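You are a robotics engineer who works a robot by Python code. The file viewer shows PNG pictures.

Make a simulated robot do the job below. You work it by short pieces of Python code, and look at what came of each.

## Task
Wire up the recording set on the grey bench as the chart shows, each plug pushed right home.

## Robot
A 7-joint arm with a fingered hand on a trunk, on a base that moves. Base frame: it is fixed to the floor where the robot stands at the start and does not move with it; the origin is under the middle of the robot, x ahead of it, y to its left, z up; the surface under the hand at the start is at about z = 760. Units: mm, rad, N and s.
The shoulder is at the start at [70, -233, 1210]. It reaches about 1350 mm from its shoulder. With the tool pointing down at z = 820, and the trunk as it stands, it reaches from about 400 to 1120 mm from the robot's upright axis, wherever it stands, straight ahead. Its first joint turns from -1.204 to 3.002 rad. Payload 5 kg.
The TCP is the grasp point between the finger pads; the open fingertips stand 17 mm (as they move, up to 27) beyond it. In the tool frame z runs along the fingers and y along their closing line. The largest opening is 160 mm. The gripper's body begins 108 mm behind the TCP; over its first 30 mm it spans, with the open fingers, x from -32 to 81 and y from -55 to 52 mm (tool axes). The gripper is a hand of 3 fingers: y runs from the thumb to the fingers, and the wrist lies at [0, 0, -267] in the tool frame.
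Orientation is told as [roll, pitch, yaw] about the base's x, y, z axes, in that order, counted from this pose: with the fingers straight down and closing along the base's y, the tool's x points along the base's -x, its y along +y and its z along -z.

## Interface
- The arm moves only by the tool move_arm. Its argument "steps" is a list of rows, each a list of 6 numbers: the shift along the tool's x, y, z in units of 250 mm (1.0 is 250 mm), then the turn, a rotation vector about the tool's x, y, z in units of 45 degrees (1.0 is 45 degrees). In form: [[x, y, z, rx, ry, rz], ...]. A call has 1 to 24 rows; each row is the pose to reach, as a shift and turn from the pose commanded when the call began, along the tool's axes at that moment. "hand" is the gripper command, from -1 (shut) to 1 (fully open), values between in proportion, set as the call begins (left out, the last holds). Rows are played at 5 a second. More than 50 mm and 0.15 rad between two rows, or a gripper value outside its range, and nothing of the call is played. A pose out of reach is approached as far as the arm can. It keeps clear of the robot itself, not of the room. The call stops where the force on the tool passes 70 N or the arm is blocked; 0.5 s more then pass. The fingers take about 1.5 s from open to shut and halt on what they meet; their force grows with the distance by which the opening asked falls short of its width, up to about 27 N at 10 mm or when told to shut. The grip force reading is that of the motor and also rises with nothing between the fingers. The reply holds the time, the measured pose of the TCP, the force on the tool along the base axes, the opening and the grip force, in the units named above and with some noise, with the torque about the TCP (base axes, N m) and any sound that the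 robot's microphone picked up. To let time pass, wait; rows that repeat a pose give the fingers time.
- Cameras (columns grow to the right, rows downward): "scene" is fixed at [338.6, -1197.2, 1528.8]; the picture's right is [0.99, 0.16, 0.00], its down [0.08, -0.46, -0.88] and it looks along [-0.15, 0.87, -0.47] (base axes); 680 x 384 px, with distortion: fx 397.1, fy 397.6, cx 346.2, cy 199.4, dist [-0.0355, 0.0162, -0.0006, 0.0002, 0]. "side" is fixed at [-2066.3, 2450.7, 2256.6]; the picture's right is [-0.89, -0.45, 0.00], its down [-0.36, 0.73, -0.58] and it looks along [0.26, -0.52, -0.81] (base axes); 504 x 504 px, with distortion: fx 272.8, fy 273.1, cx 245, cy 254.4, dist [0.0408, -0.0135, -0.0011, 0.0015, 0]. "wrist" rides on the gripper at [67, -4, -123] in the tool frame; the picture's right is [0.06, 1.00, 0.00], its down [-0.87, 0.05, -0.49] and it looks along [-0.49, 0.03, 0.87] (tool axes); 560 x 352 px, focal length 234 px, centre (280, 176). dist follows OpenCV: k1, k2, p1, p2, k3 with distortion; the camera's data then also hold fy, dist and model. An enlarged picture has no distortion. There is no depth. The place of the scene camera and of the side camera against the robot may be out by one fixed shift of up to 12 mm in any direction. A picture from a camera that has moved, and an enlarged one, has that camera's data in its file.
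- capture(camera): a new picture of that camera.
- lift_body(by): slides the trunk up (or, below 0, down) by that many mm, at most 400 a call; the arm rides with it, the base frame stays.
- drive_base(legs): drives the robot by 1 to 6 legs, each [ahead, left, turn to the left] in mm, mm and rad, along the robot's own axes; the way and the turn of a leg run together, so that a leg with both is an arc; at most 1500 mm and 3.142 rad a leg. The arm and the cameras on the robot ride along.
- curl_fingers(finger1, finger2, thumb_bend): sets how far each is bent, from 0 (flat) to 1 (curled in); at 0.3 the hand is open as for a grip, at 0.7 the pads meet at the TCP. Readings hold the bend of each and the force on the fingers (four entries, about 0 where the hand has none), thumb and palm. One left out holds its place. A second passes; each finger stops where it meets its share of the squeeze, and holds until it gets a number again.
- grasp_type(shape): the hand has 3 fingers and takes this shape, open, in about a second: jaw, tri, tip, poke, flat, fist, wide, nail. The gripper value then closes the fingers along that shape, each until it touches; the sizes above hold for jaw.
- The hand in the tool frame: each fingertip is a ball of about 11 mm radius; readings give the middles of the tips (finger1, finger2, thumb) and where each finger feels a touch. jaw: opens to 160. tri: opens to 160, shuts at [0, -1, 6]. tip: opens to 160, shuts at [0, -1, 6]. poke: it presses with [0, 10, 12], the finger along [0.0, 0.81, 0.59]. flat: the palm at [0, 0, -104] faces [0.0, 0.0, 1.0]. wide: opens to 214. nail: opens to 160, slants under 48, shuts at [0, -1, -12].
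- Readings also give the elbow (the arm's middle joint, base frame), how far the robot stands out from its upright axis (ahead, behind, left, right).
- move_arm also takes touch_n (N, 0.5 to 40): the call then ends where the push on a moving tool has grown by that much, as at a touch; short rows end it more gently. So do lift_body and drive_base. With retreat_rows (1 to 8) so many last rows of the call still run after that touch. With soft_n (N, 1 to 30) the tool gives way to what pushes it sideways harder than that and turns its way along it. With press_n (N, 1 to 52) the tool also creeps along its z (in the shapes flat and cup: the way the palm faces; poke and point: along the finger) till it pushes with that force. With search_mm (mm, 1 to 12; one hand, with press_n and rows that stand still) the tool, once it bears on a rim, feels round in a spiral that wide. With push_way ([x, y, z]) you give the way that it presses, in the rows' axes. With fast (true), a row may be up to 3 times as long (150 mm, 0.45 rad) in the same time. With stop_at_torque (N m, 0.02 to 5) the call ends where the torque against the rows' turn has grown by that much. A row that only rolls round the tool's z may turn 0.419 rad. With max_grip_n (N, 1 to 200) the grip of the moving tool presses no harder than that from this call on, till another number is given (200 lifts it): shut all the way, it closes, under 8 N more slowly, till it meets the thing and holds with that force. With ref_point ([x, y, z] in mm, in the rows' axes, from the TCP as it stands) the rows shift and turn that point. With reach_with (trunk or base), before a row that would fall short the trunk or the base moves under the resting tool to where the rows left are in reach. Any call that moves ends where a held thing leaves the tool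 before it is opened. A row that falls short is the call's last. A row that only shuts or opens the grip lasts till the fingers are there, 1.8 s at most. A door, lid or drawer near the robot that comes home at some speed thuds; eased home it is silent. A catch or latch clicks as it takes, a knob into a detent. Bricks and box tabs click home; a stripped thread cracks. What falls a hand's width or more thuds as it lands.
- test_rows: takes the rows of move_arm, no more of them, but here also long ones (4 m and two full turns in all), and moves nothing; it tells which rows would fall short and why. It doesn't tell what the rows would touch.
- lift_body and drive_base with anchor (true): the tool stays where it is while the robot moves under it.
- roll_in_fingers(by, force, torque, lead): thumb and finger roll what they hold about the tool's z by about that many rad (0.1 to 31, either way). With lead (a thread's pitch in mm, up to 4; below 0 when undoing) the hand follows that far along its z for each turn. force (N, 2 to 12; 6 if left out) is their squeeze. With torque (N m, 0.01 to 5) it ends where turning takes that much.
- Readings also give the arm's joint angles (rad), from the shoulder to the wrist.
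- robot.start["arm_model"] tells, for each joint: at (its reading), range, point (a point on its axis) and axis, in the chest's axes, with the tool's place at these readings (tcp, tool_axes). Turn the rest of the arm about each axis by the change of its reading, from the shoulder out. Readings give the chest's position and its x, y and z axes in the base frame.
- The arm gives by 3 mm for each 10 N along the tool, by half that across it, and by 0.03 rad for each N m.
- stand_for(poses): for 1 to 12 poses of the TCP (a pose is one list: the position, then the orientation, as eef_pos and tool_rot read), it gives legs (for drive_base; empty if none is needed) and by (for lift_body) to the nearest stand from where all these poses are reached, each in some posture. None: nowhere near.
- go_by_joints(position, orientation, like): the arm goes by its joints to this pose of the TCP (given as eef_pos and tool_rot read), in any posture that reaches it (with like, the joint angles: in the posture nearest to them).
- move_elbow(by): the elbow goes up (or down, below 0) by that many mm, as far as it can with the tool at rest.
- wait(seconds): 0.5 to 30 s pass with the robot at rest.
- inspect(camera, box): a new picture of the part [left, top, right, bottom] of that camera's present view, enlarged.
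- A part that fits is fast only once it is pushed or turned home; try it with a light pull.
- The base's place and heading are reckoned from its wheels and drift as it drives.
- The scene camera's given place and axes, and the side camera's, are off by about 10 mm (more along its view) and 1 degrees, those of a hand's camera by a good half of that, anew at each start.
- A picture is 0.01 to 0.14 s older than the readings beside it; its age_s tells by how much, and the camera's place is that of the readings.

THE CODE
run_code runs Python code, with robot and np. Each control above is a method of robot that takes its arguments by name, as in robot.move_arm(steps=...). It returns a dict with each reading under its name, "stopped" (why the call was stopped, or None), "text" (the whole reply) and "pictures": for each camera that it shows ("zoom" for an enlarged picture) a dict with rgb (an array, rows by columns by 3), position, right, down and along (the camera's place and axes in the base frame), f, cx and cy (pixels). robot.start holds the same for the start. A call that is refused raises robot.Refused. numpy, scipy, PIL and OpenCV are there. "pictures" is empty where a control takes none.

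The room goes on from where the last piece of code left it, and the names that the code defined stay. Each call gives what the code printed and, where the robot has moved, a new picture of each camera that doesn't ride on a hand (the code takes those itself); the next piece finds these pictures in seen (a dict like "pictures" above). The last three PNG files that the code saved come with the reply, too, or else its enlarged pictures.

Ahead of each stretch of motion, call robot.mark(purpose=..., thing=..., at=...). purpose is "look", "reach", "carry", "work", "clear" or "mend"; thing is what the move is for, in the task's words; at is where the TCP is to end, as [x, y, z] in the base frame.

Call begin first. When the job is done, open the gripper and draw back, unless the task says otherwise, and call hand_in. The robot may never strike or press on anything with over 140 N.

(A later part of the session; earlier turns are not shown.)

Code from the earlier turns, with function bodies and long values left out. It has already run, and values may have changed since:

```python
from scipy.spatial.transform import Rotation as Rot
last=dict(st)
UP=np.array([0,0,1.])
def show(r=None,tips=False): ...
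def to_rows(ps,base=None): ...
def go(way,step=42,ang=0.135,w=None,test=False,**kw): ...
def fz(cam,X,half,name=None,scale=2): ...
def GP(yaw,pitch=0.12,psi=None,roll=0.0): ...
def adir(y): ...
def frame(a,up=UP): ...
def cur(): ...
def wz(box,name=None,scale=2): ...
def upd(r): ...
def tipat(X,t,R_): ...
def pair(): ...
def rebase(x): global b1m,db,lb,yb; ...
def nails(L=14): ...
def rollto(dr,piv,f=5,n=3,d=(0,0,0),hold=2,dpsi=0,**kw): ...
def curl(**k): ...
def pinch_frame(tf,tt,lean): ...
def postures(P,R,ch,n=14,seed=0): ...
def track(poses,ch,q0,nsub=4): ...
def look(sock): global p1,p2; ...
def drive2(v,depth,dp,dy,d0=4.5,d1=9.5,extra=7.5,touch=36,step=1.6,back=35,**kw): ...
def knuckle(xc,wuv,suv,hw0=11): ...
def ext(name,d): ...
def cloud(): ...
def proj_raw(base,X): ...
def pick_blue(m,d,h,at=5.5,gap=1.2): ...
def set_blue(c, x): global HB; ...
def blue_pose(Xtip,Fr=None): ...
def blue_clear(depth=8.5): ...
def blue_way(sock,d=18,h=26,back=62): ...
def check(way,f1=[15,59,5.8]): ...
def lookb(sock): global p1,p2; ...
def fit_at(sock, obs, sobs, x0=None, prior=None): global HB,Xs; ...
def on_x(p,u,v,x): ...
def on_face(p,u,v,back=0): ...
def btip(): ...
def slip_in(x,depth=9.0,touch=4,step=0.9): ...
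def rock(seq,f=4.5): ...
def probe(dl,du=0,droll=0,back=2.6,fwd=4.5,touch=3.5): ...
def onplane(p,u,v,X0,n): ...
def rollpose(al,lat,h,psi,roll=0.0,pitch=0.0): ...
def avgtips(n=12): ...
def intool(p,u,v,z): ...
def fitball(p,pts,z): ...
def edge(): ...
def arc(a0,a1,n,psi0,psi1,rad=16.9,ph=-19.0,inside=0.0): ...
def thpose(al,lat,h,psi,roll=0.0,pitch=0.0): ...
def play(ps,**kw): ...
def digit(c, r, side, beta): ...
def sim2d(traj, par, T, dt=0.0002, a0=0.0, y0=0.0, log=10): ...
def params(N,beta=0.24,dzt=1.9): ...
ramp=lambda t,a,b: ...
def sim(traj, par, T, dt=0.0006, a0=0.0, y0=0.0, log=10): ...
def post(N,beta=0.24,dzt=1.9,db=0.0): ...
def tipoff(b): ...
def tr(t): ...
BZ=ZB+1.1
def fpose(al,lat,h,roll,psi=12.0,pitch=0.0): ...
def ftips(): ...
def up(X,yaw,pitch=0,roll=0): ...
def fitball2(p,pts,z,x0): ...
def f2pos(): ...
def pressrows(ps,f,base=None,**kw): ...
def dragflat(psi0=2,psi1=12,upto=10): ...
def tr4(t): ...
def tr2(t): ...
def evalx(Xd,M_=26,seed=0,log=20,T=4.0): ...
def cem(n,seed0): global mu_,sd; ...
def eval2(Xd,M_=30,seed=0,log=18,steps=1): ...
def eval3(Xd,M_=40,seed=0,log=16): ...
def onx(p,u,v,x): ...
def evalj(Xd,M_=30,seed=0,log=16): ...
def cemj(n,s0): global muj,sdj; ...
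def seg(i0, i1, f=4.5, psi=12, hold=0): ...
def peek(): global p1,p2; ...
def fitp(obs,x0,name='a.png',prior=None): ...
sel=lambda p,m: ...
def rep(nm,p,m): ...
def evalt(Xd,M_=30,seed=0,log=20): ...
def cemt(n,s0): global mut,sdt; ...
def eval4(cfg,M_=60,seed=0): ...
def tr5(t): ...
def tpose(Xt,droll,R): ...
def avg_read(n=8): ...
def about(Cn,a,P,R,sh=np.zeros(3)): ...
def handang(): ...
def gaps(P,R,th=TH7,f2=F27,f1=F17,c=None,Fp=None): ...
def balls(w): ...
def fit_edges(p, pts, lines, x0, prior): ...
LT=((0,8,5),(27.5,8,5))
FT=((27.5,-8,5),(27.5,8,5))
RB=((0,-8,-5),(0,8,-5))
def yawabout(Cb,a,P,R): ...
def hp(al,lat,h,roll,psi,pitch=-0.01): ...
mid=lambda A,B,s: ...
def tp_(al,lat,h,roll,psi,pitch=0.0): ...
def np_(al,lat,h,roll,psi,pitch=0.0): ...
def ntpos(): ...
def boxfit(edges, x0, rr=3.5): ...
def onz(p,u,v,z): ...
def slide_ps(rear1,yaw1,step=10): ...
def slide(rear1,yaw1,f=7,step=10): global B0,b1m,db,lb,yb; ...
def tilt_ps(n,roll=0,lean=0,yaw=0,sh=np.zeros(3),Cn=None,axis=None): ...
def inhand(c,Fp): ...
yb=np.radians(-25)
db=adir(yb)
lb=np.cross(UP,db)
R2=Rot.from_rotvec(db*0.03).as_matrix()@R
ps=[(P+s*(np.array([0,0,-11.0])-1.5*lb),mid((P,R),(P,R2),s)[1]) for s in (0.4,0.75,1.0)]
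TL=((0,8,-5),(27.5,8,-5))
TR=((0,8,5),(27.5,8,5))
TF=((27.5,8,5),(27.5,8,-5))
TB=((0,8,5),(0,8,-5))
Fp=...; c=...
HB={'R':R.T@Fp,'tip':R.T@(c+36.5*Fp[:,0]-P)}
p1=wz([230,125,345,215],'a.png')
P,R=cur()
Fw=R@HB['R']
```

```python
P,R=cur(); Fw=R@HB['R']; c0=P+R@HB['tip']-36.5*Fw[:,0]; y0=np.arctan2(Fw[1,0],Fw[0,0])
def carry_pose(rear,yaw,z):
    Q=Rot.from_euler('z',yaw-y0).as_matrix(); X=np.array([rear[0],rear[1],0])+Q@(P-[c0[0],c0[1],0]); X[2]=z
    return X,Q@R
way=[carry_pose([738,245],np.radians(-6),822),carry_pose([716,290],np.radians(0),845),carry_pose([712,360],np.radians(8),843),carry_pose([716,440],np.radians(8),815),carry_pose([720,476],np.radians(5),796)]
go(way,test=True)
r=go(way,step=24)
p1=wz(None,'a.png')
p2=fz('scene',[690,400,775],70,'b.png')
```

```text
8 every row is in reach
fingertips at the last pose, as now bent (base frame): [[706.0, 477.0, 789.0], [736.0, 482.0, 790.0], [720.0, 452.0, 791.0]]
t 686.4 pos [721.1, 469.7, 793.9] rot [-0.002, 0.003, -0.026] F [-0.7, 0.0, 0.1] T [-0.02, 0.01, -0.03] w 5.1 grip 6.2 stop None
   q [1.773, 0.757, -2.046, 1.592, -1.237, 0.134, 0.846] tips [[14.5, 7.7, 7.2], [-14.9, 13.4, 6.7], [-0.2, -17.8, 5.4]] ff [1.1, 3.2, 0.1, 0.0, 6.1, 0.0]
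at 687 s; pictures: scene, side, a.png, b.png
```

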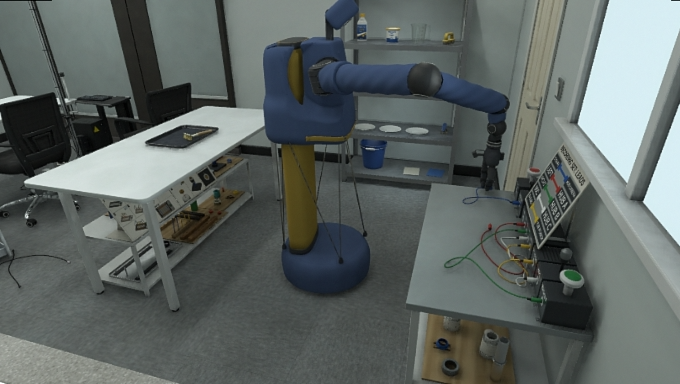

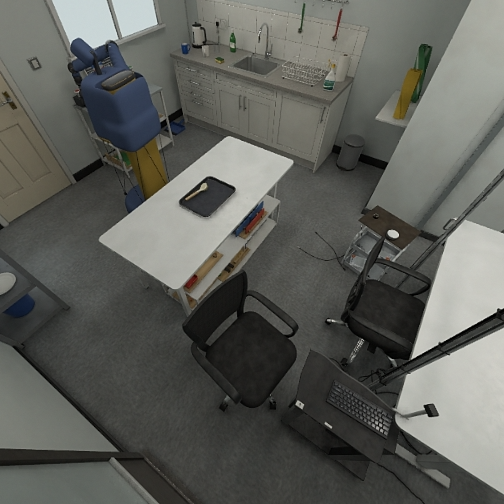

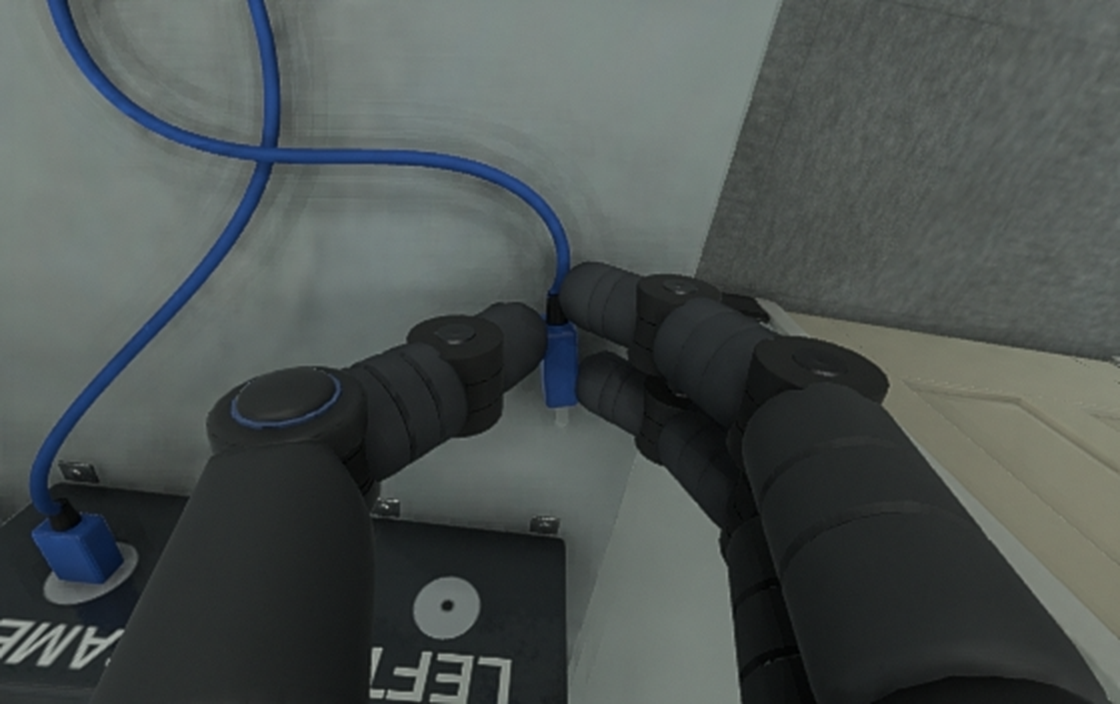

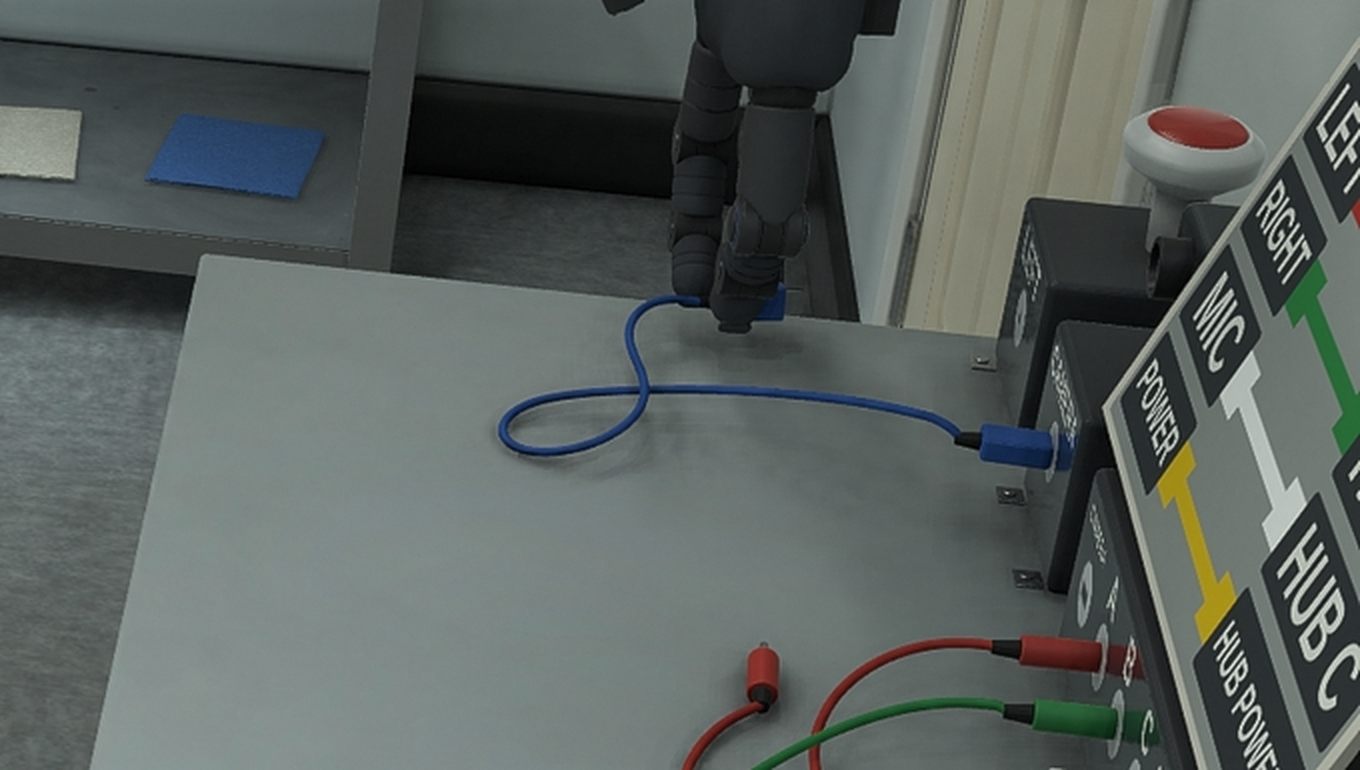

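```python
way=[carry_pose([740,473],np.radians(22),791),carry_pose([752,468],np.radians(33),784.5)]
r=go(way,step=12,ang=0.11)
r=pressrows([cur()]*3,2.5)
P,R=cur(); Fw=R@HB['R']; c=P+R@HB['tip']-36.5*Fw[:,0]
b1m=np.array([c[0],c[1],768.3]); yb=np.arctan2(Fw[1,0],Fw[0,0]); db=adir(yb); lb=np.cross(UP,db); B0=np.array([b1m[0],b1m[1],BZ]); print(c); ftips()
p1=wz([200,60,360,215],'a.png')
p2=fz('scene',[720,420,775],60,'b.png')
```

```text
t 692.0 pos [751.5, 461.5, 785.8] rot [-0.001, 0.001, 0.462] F [-0.2, 0.6, 0.0] T [0.01, 0.05, -0.01] w 5.1 grip 6.0 stop None
   q [1.794, 0.709, -2.121, 1.503, -1.182, 0.187, 0.323] tips [[14.5, 7.7, 7.2], [-14.9, 13.4, 6.7], [-0.2, -17.8, 5.4]] ff [1.1, 3.0, 0.0, 0.1, 6.1, 0.0]
t 693.0 pos [751.6, 461.5, 781.7] rot [-0.002, 0.002, 0.461] F [-0.8, 1.2, 0.3] T [0.01, 0.02, -0.02] w 5.1 grip 5.5 stop None
   q [1.789, 0.707, -2.119, 1.499, -1.18, 0.185, 0.323] tips [[14.5, 7.7, 7.2], [-14.9, 13.4, 6.7], [-0.2, -17.8, 5.4]] ff [0.9, 3.0, 0.0, 0.0, 6.1, 0.1]
f2 ball [-144.4  210.4   16.9]
tips (along,left,h) [array([-155.3 ,  181.41,   15.78]), array([-145.8 ,  209.81,   16.21]), array([-125.87,  181.66,   17.61])] touch [array([-146.8 ,  177.74,   13.7 ]), array([-138.76,  206.41,   18.13]), array([-135.69,  185.83,   16.99])]
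[752.68 467.76 772.29]
tips (along,left,h) [array([-9.9 , 12.27, 15.78]), array([19.96, 14.61, 16.21]), array([  1.83, -14.73,  17.61])] touch [array([-9.95,  3.01, 13.7 ]), array([19.58,  6.81, 18.13]), array([ 1.84, -4.06, 16.99])]
at 694 s; pictures: scene, side, a.png, b.png
```

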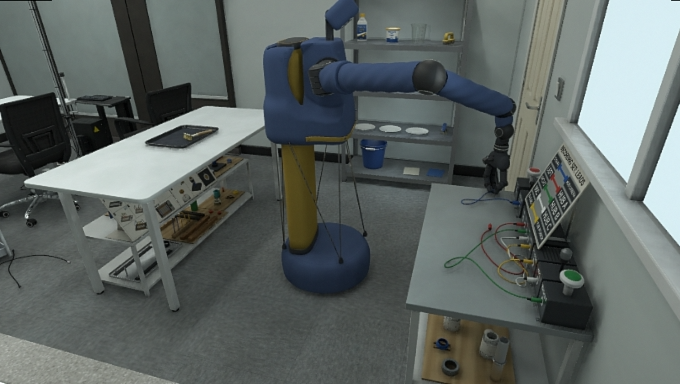

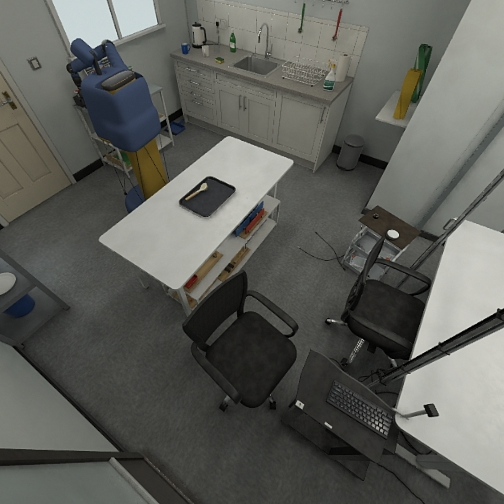

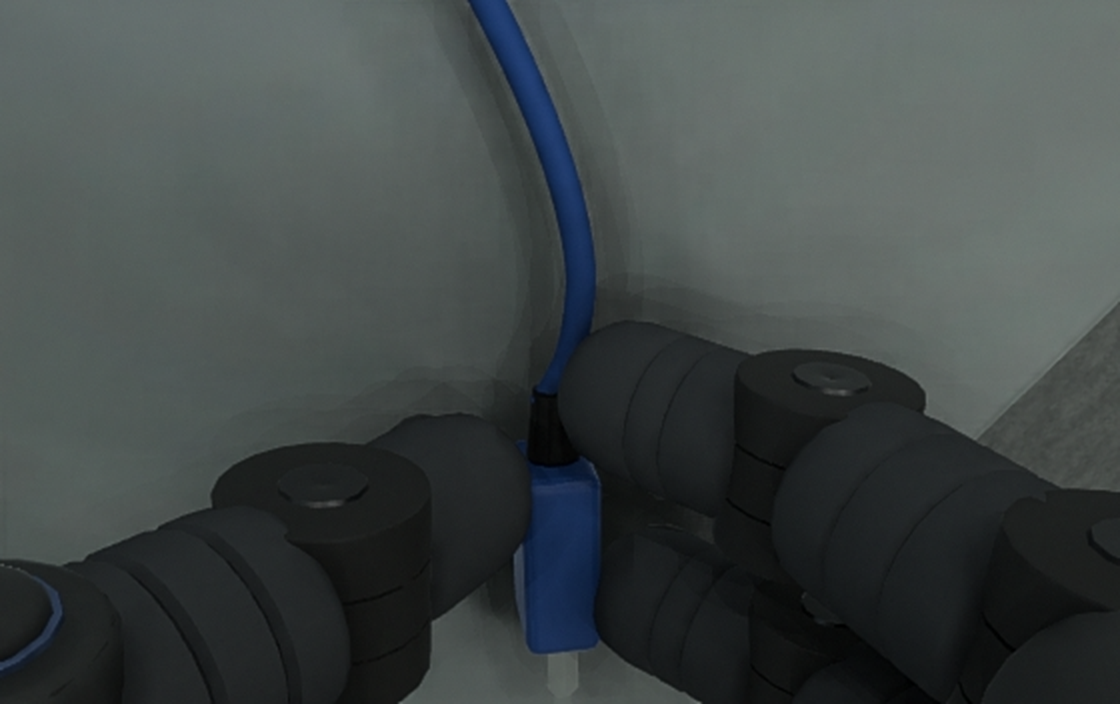

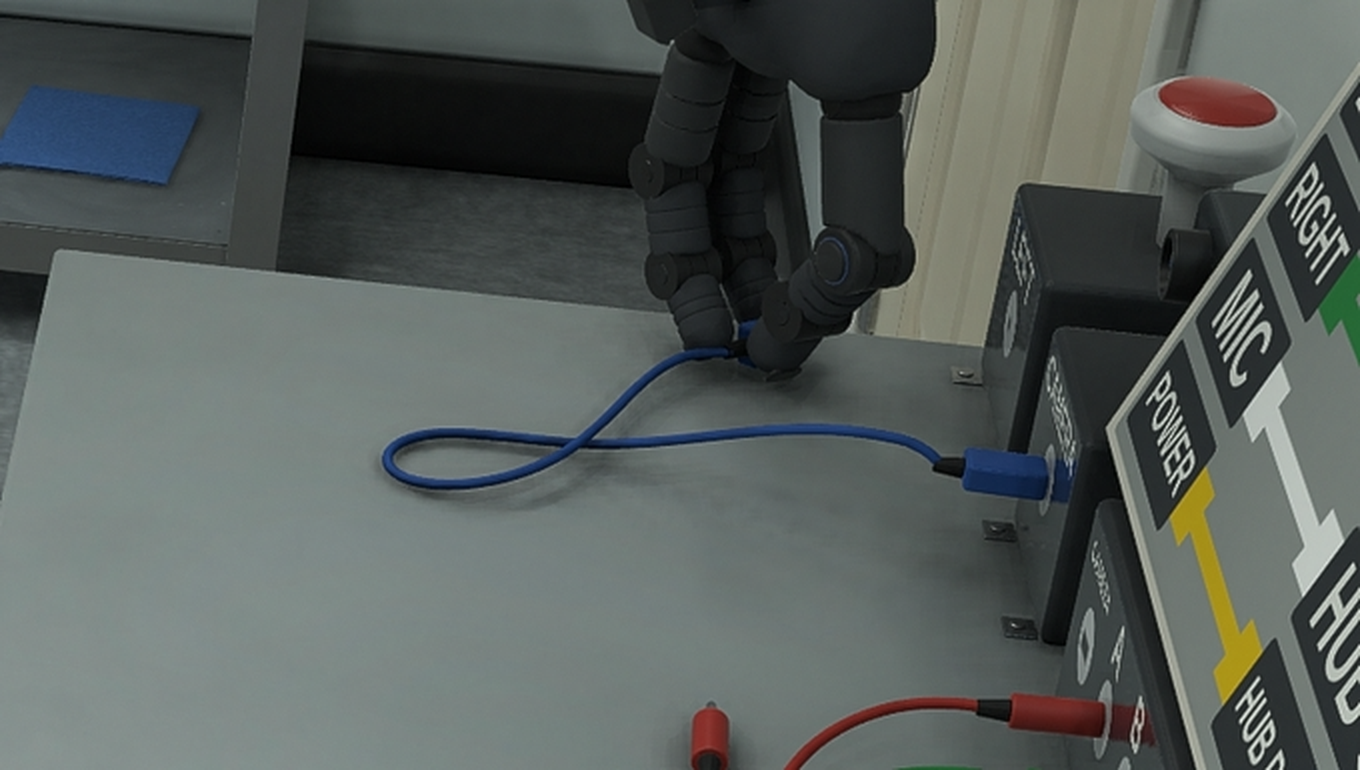

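```python
P,R=cur()
r=upd(robot.move_arm(steps=to_rows([(P+[0,0,-1.8],R),(P+[0,0,-3.4],R)]),touch_n=2)); show(); ftips()
robot.mark(purpose='clear',thing='other blue plug',at=[float(v) for v in P+[0,0,24]])
P,R=cur()
r=upd(robot.move_arm(steps=to_rows([(P,R)]*3),hand=17/80-1,max_grip_n=200)); show()
p0=wz([230,125,345,215],'c.png')
if not r['stopped']:
    P,R=cur(); r=go([(P+[0,0,12],R),(P+[0,0,27],R)],step=10)
p1=wz([230,115,345,205],'a.png')
p2=fz('scene',b1m+12*db,20,'b.png')
```

```text
t 698.2 pos [752.2, 460.9, 780.1] rot [-0.002, 0.002, 0.461] F [-0.5, 0.9, 0.4] T [0.01, 0.05, -0.03] w 5.1 grip 5.7 stop stopped in row 2: the force on the tool changed by as much as was asked; the commanded pose now lies on the row's line, as far along as the tool got
   q [1.785, 0.707, -2.121, 1.499, -1.176, 0.183, 0.321] tips [[14.5, 7.7, 7.2], [-14.9, 13.4, 6.7], [-0.2, -17.8, 5.4]] ff [1.2, 3.0, 0.2, 0.1, 6.2, 0.0]
tips (along,left,h) [array([-10.78,  11.19,  13.08]), array([19.07, 13.53, 13.51]), array([  0.95, -15.81,  14.91])] touch [array([-10.28,   2.37,   9.4 ]), array([19.09,  5.69, 15.52]), array([ 1.  , -4.74, 14.39])]
t 699.7 pos [752.2, 460.8, 779.7] rot [-0.002, 0.002, 0.461] F [0.2, -0.7, -0.3] T [0.02, -0.03, 0.0] w 17.6 grip 0.1 stop None
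   q [1.785, 0.707, -2.121, 1.499, -1.176, 0.183, 0.321] tips [[15.0, 18.8, 6.8], [-14.5, 18.9, 6.0], [0.2, -21.1, 5.0]] ff [0.0, 0.1, 0.1, 0.0, 0.0, 0.1]
t 700.8 pos [752.5, 460.6, 806.8] rot [-0.002, 0.002, 0.461] F [0.1, -0.2, 0.2] T [-0.04, -0.02, 0.0] w 17.6 grip 0.0 stop None
   q [1.813, 0.714, -2.107, 1.51, -1.208, 0.197, 0.321] tips [[15.0, 18.8, 6.8], [-14.5, 18.9, 6.0], [0.2, -21.1, 5.0]] ff [0.0, 0.1, 0.0, 0.1, 0.0, 0.0]
at 701 s; pictures: scene, side, c.png, a.png, b.png
```

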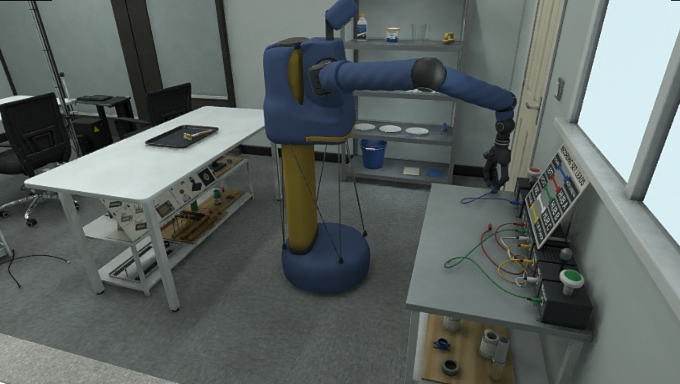

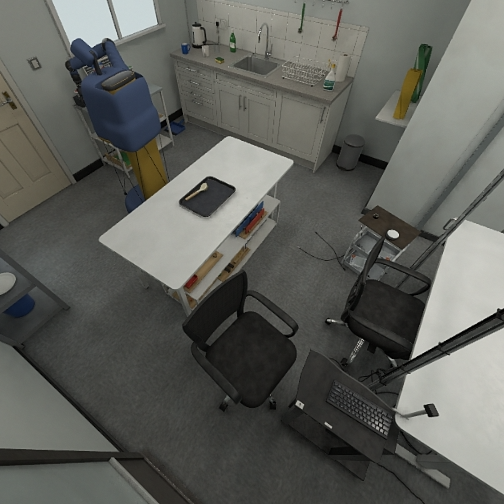

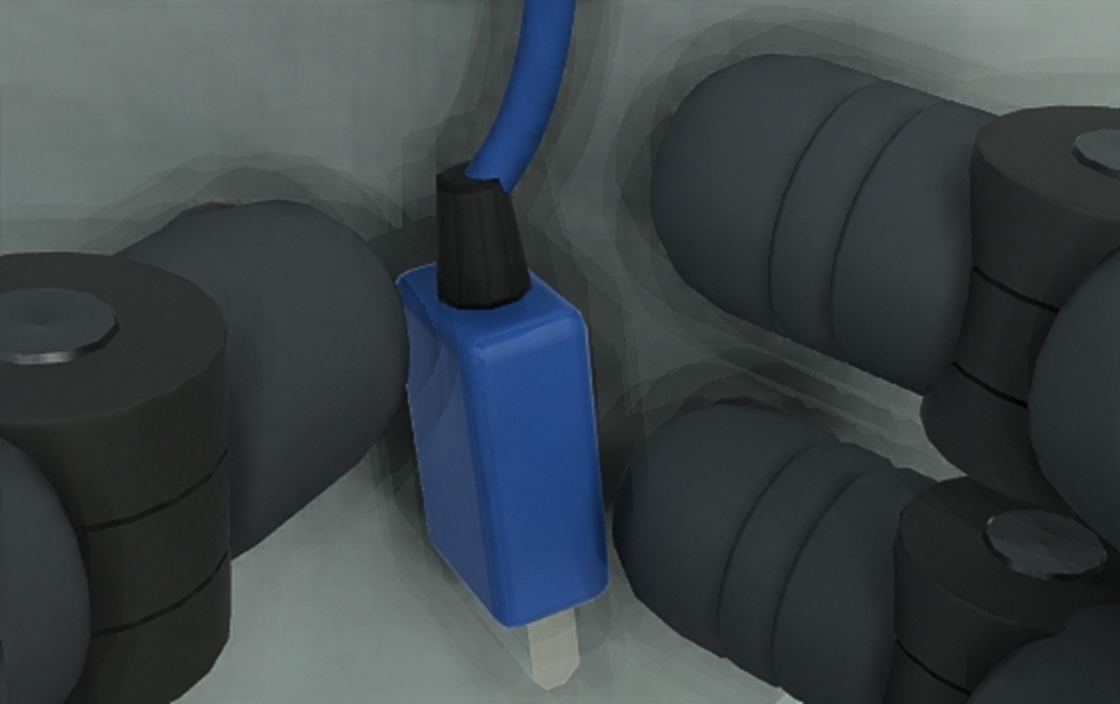

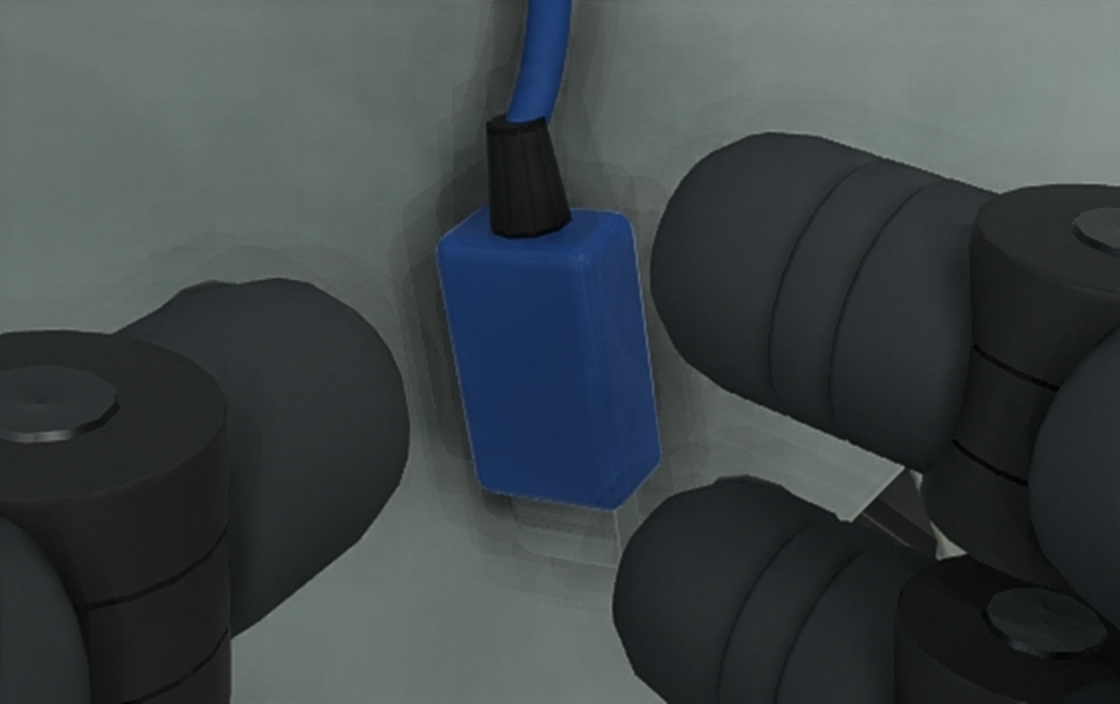

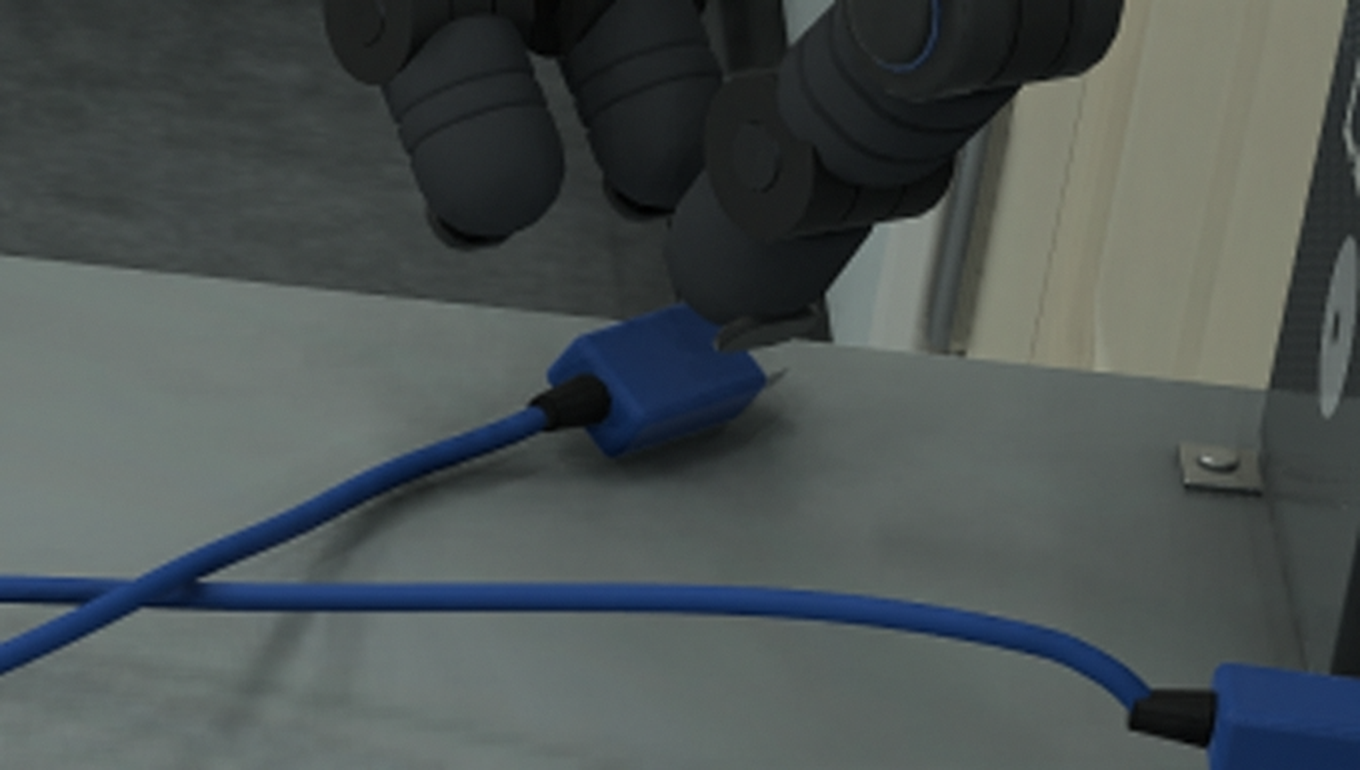

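```python
obs=[(p1,436,250,(0,-8,5)),(p1,580,260,(0,8,5)),(p1,480,490,(27.5,-8,5)),(p1,616,512,(27.5,8,5)),(p1,630,212,(0,8,-5)),(p1,662,464,(27.5,8,-5)),(p1,516,120,(-9.7,0,0)),
     (p2,581,333,(0,8,5)),(p2,545,376,(0,8,-5)),(p2,642,420,(0,-8,5)),(p2,612,461,(0,-8,-5)),(p2,684,300,(27.5,8,5)),(p2,767,378,(27.5,-8,5)),(p2,738,416,(27.5,-8,-5)),(p2,537,412,(-9.7,0,0))]
c,x,Fp=fitp(obs,[0,0,0,yb,0,0.5],prior={7:(0.55,0.3),6:(-2.3,0.4)}); rebase(x); B0=np.array([b1m[0],b1m[1],BZ]); print(b1m,np.degrees(yb))
for q in [(0,8,5),(0,-8,5),(0,-8,-5),(0,8,-5),(27.5,8,5),(27.5,-8,5),(27.5,-8,-5),(27.5,8,-5),(-9.7,0,0)]: print(q,(frame(db).T@(c+Fp@np.array(q,float)-B0)).round(1))
ftips(); handang()
```

```text
rear [-0.28  3.75  0.81] yaw,pitch,roll [39.69  0.83 27.39] shift [-2.21  0.52] res [-1.13 -0.57  0.54 -1.    0.07  1.03  1.51  0.09 -0.49 -0.5   0.27 -0.71 -0.79  1.93 -2.52  0.82 -2.39  0.87  0.02 -0.85 -1.85 -0.23  5.09 -1.29  0.74 -0.39
 -1.55  1.15  2.23  0.08 -0.44  0.1   0.22 -0.1 ]
(0, 8, 5) [-0.7  8.5 16.8] (0, -8, 5) [ 0.8 -5.6  9.5] (0, -8, -5) [ 0.2 -1.   0.6] (27.5, -8, -5) [27.5  2.2  0.2] (27.5, 8, -5) [25.9 16.3  7.6] 
in the plug frame: f2 [21.8 20.8 25.7] thumb [ 0.8  0.9 36.8]
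[750.41 470.76 768.3 ] 39.68626810058682
(0, 8, 5) [ 0.1  4.8 16.8]
(0, -8, 5) [ 0.  -9.4  9.5]
(0, -8, -5) [-0.1 -4.8  0.6]
(0, 8, -5) [-0.   9.4  8. ]
(27.5, 8, 5) [27.6  4.8 16.4]
(27.5, -8, 5) [27.5 -9.4  9.1]
(27.5, -8, -5) [27.4 -4.8  0.2]
(27.5, 8, -5) [27.5  9.4  7.6]
(-9.7, 0, 0) [-9.7  0.   8.9]
tips (along,left,h) [array([-6.51, 19.96, 40.04]), array([22.23, 13.28, 40.78]), array([ -1.27, -22.27,  41.85])] touch []
lean-back -0.002 psi -13.3 roll -0.001
at 701 s; pictures: a.png
```

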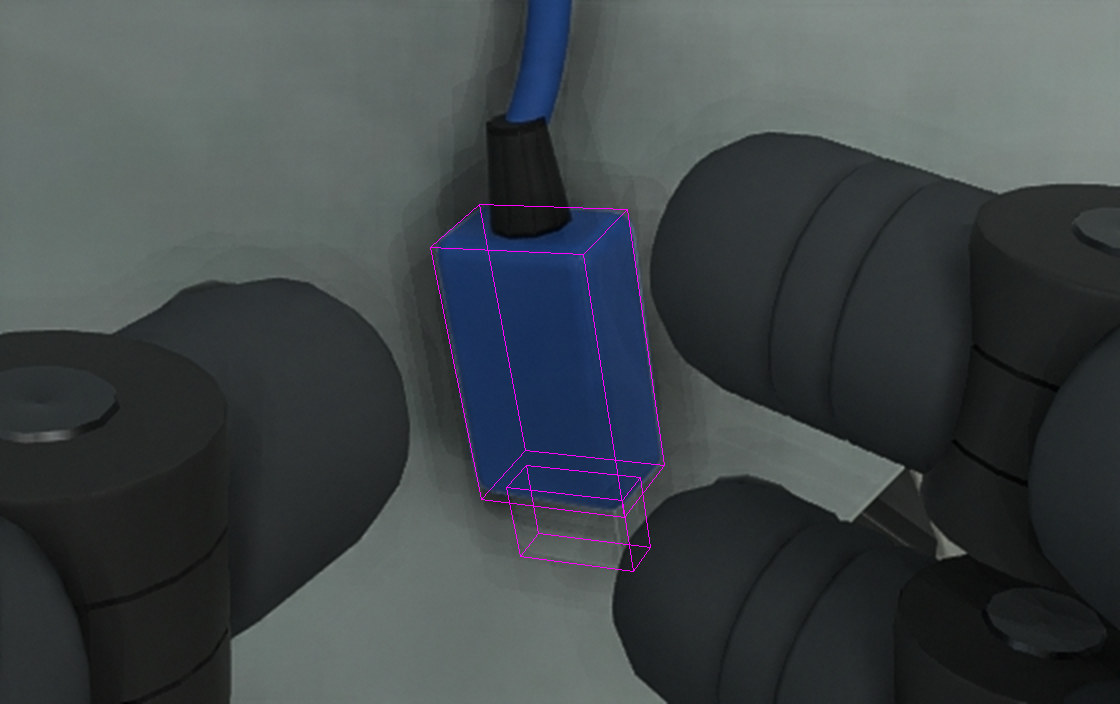

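```python
F2m=np.array([-14.8,16.2,6.3])
def fp_(al,lat,h,roll,psi,pitch=0.0): return tipat(B0+al*db+lat*lb+h*UP,F2m,GP(yb,pitch,psi=np.radians(psi),roll=roll))
way=[fp_(16.5,5.3,34,0.2,8)]
robot.mark(purpose='work',thing='other blue plug, laid flat',at=[float(v) for v in fp_(16.5,12.3,20,0.2,8)[0]])
r=go(way,step=8,ang=0.11,w=10,max_grip_n=200); ftips()
p1=wz([230,115,345,205],'c.png')
P,R=cur(); e=B0+16.5*db+5.3*lb+34*UP-(P+R@np.array(last['fingertips'][1])); print(frame(db).T@e)
pth=[(5.3,29.5),(6.0,26.5),(7.8,24.2),(9.8,22.0),(11.8,20.0)]
ps=[(P+0.7*e+(l-5.3)*lb+(h-34)*UP,R) for l,h in pth]
r=upd(robot.move_arm(steps=to_rows(ps),touch_n=6)); show(); ftips()
p1=wz([230,115,345,205],'a.png')
p2=fz('scene',b1m+12*db,20,'b.png')
```

```text
t 702.2 pos [758.5, 452.6, 797.2] rot [0.196, -0.027, 0.825] F [0.5, 0.2, -0.7] T [-0.02, -0.02, -0.04] w 8.4 grip 0.1 stop None
   q [1.796, 0.688, -2.154, 1.347, -1.182, 0.454, -0.171] tips [[14.5, 14.8, 5.5], [-14.9, 15.2, 6.0], [-0.2, -16.1, 5.4]] ff [0.0, 0.1, 0.1, 0.0, 0.0, 0.0]
tips (along,left,h) [array([-12.96,   1.13,  35.57]), array([16.11,  5.51, 35.96]), array([  5.78, -26.97,  30.07])] touch []
[ 0.39 -0.21 -1.96]
t 703.9 pos [757.9, 455.3, 785.5] rot [0.2, -0.029, 0.826] F [-0.1, -0.7, 2.9] T [0.0, 0.01, 0.02] w 8.5 grip 0.0 stop stopped in row 5: the force on the tool changed by as much as was asked; the commanded pose now lies on the row's line, as far along as the tool got
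   q [1.778, 0.688, -2.149, 1.346, -1.173, 0.447, -0.171] tips [[14.5, 14.8, 5.5], [-14.9, 15.2, 6.0], [-0.2, -16.3, 5.3]] ff [0.0, 3.0, 0.0, 0.0, 0.0, 0.0]
tips (along,left,h) [array([-11.23,   4.13,  22.66]), array([17.84,  8.56, 23.1 ]), array([  7.6 , -24.13,  17.13])] touch [None, array([12.49,  8.19, 11.08]), None]
at 704 s; pictures: scene, side, c.png, a.png, b.png
```

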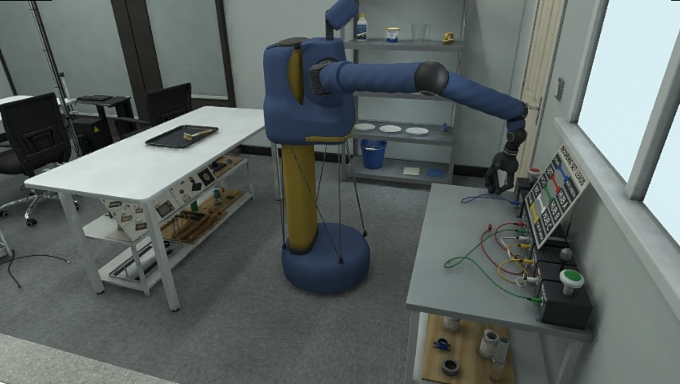

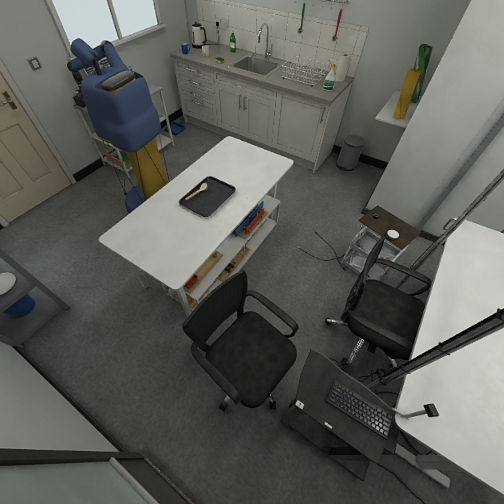

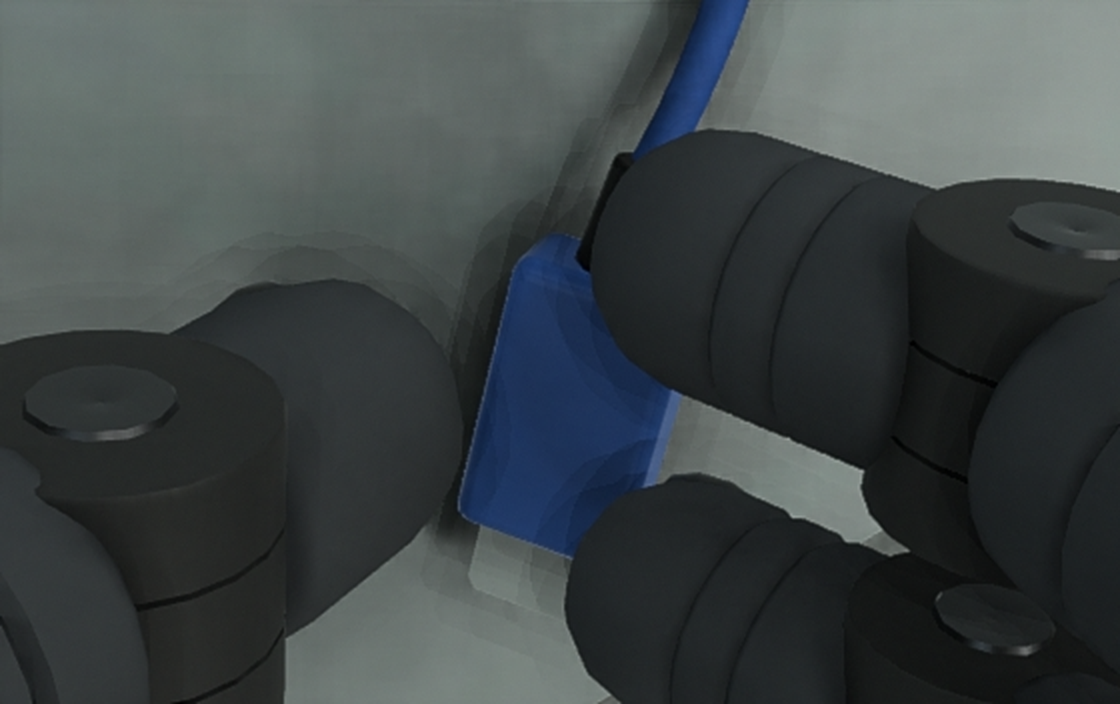

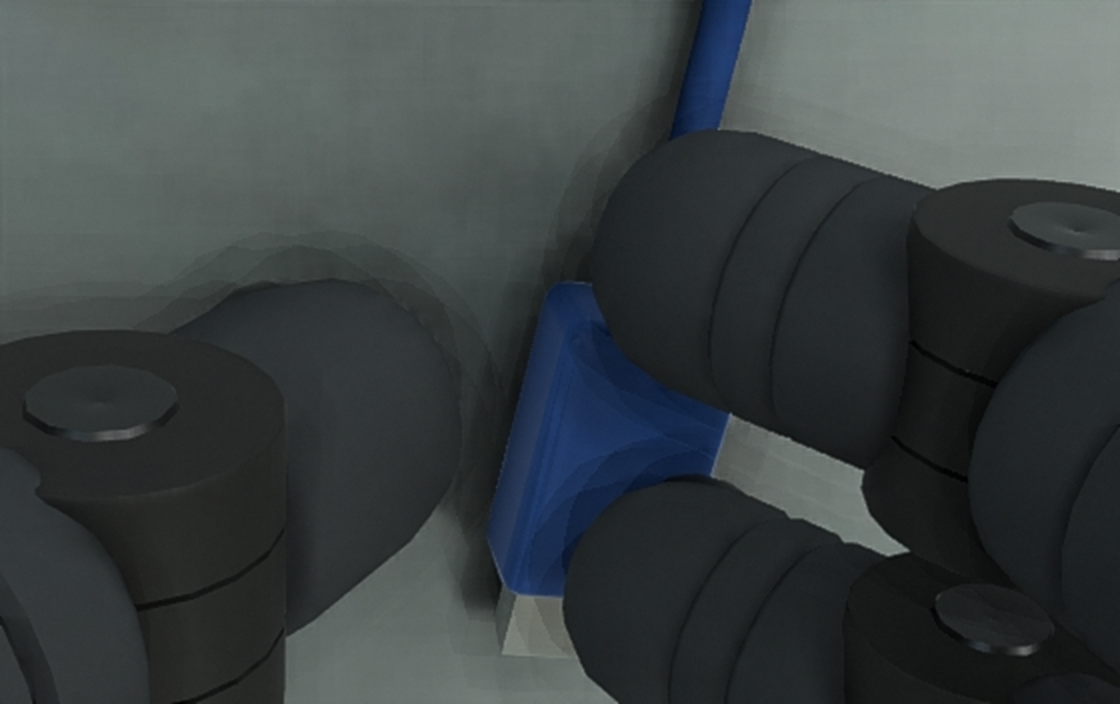

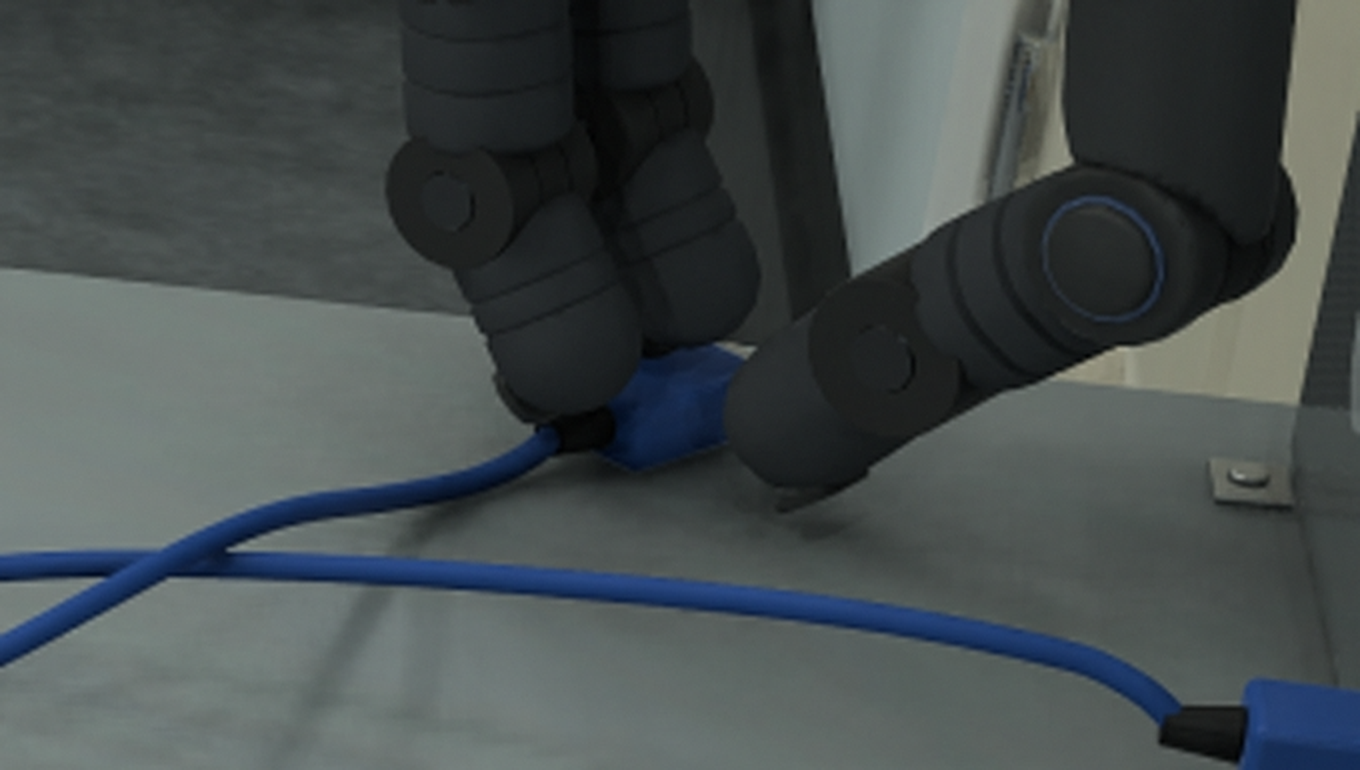

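```python
def f2rows(pth):
    # relative moves of the f2 ball: (d along, d left, d up, d roll)
    P,R=cur(); t=np.array(last['fingertips'][1]); X=P+R@t
    return [tipat(X+a*db+l*lb+h*UP,t,Rot.from_rotvec(db*ro).as_matrix()@R) for a,l,h,ro in pth]
ps=f2rows([(0,1.5,1.0,0),(0,4.2,1.0,-0.01),(0,6.2,-0.6,-0.04),(0,7.6,-2.6,-0.07)])
r=upd(robot.move_arm(steps=to_rows(ps))); show(); ftips()
p1=wz([230,115,345,205],'a.png')
p2=fz('scene',b1m+12*db,20,'b.png')
```

```text
t 705.3 pos [754.3, 462.3, 786.3] rot [0.13, -0.021, 0.827] F [-2.4, 1.6, 7.2] T [0.14, 0.08, 0.03] w 8.7 grip 0.0 stop None
   q [1.791, 0.696, -2.143, 1.414, -1.161, 0.356, -0.112] tips [[15.3, 16.1, 7.3], [-15.0, 17.6, 6.6], [-0.2, -16.3, 5.3]] ff [1.0, 6.4, 0.1, 0.0, 0.0, 0.1]
tips (along,left,h) [array([-10.46,  12.94,  21.2 ]), array([19.35, 18.37, 22.75]), array([  9.28, -17.08,  19.35])] touch [array([-9.58, 11.08, 10.67]), array([13.1 , 17.45, 10.  ]), None]
at 705 s; pictures: scene, side, a.png, b.png
```

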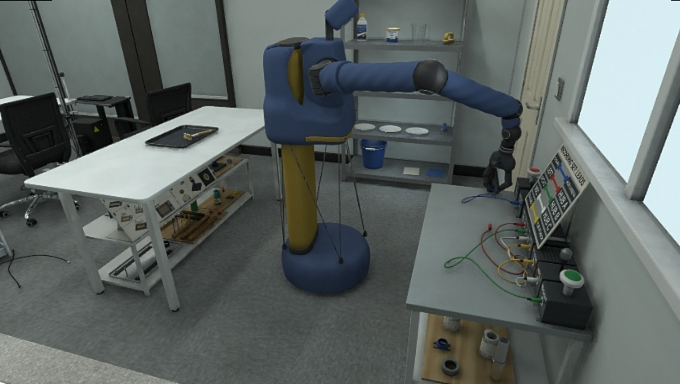

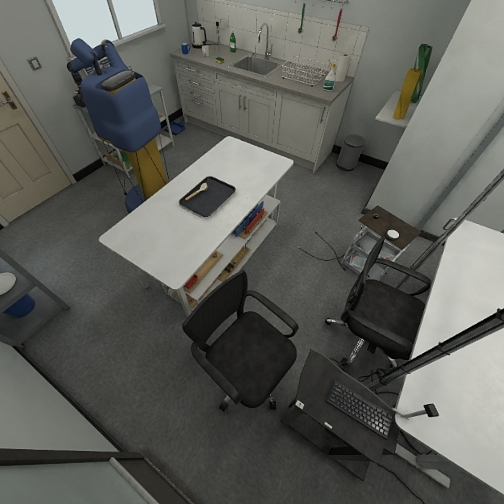

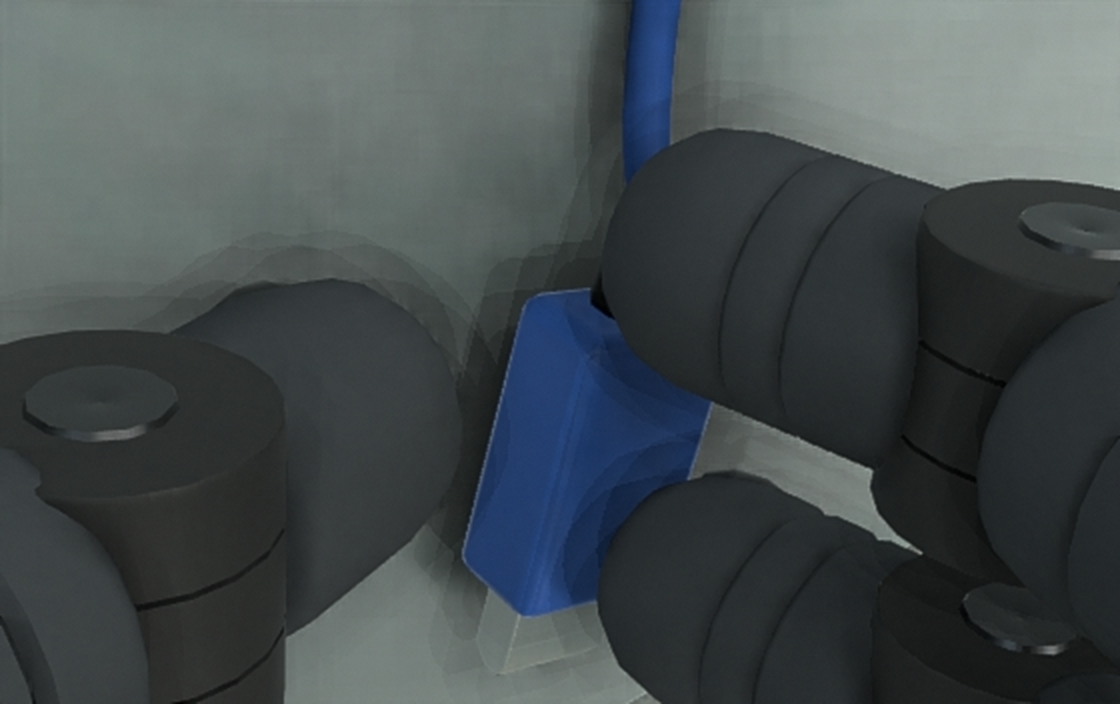

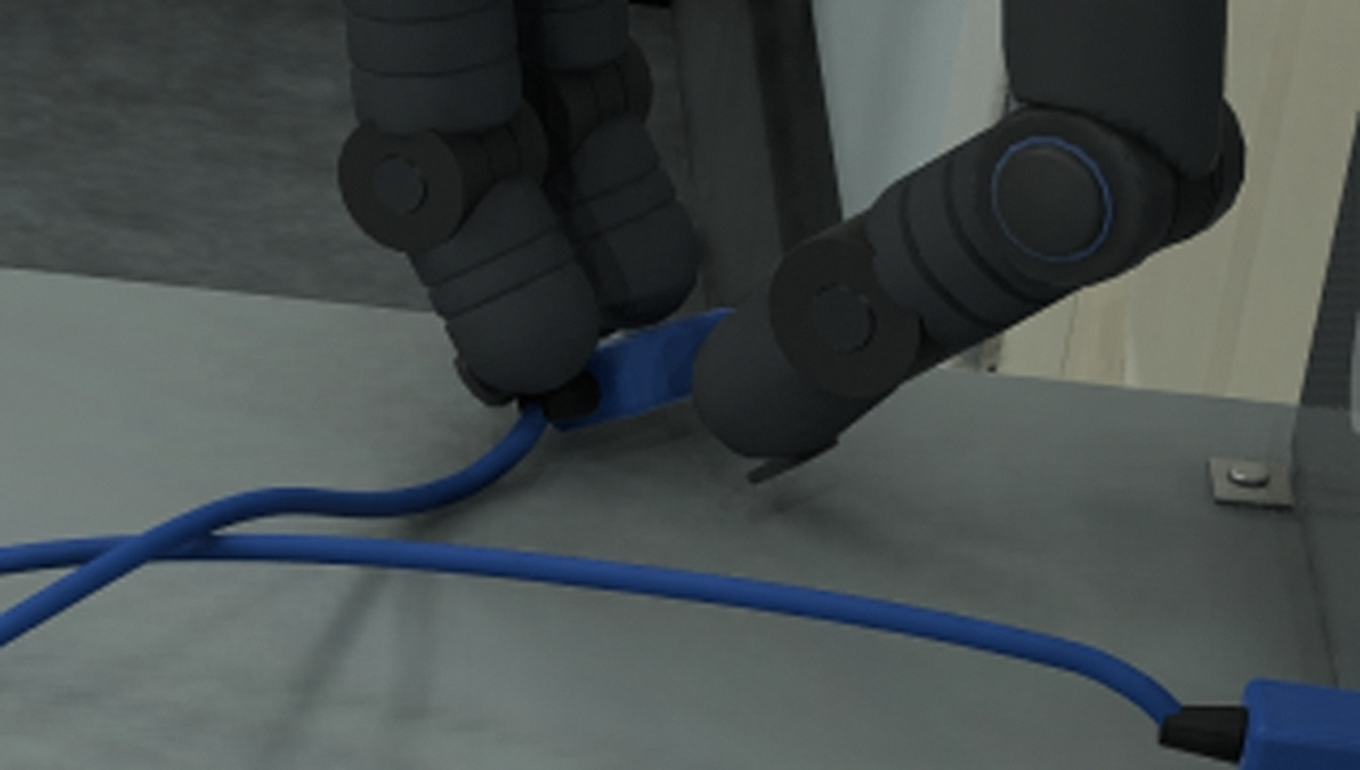

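```python
c,x,Fp=fit_edges(p1,[(528,293,(0,-8,-5)),(459,563,(27.5,-8,-5)),(523,620,(27.5,-8,5)),(596,350,(0,-8,5)),(502,676,(36.5,-6.5,2.25))],[(710,403,*LT),(688,480,*LT),(590,603,*FT),(580,289,*RB)],[1,10,0,yb,0,-0.4],{2:(0,1.0),4:(0,.04),5:(-0.4,0.3)})
for q in [(0,8,5),(0,-8,5),(0,-8,-5),(0,8,-5),(27.5,8,5),(27.5,-8,5),(27.5,-8,-5),(27.5,8,-5),(-9.7,0,0)]: print(q,(frame(db).T@(c+Fp@np.array(q,float)-B0)).round(1))
inhand(c,Fp)
```

```text
rear [ 1.7  9.6 -0.4] yaw,pitch,roll [ 39.3   1.  -29.5] res [-0.8  0.2  0.3 -0.7  0.4  0.2  0.3 -0.1 -0.7  0.6  0.5  0.2 -0.1  0.5 -0.4  0.4 -0.4]
(0, 8, 5) [ 1.8 19.   7.9]
(0, -8, 5) [ 1.8  5.1 15.8]
(0, -8, -5) [1.6 0.2 7.1]
(0, 8, -5) [ 1.6 14.1 -0.8]
(27.5, 8, 5) [29.3 18.9  7.4]
(27.5, -8, 5) [29.3  4.9 15.3]
(27.5, -8, -5) [29.1  0.   6.6]
(27.5, 8, -5) [29.1 13.9 -1.3]
(-9.7, 0, 0) [-8.   9.7  7.7]
balls in plug frame [array([-12.4,  -3.8,  13.3]), array([17.3,  0. , 17.9]), array([  7.5, -29.1,  -2.7])] touch [array([-11.3,  -0.3,   3.3]), array([11.3,  5.5,  6.3]), None]
at 705 s; pictures: a.png
```

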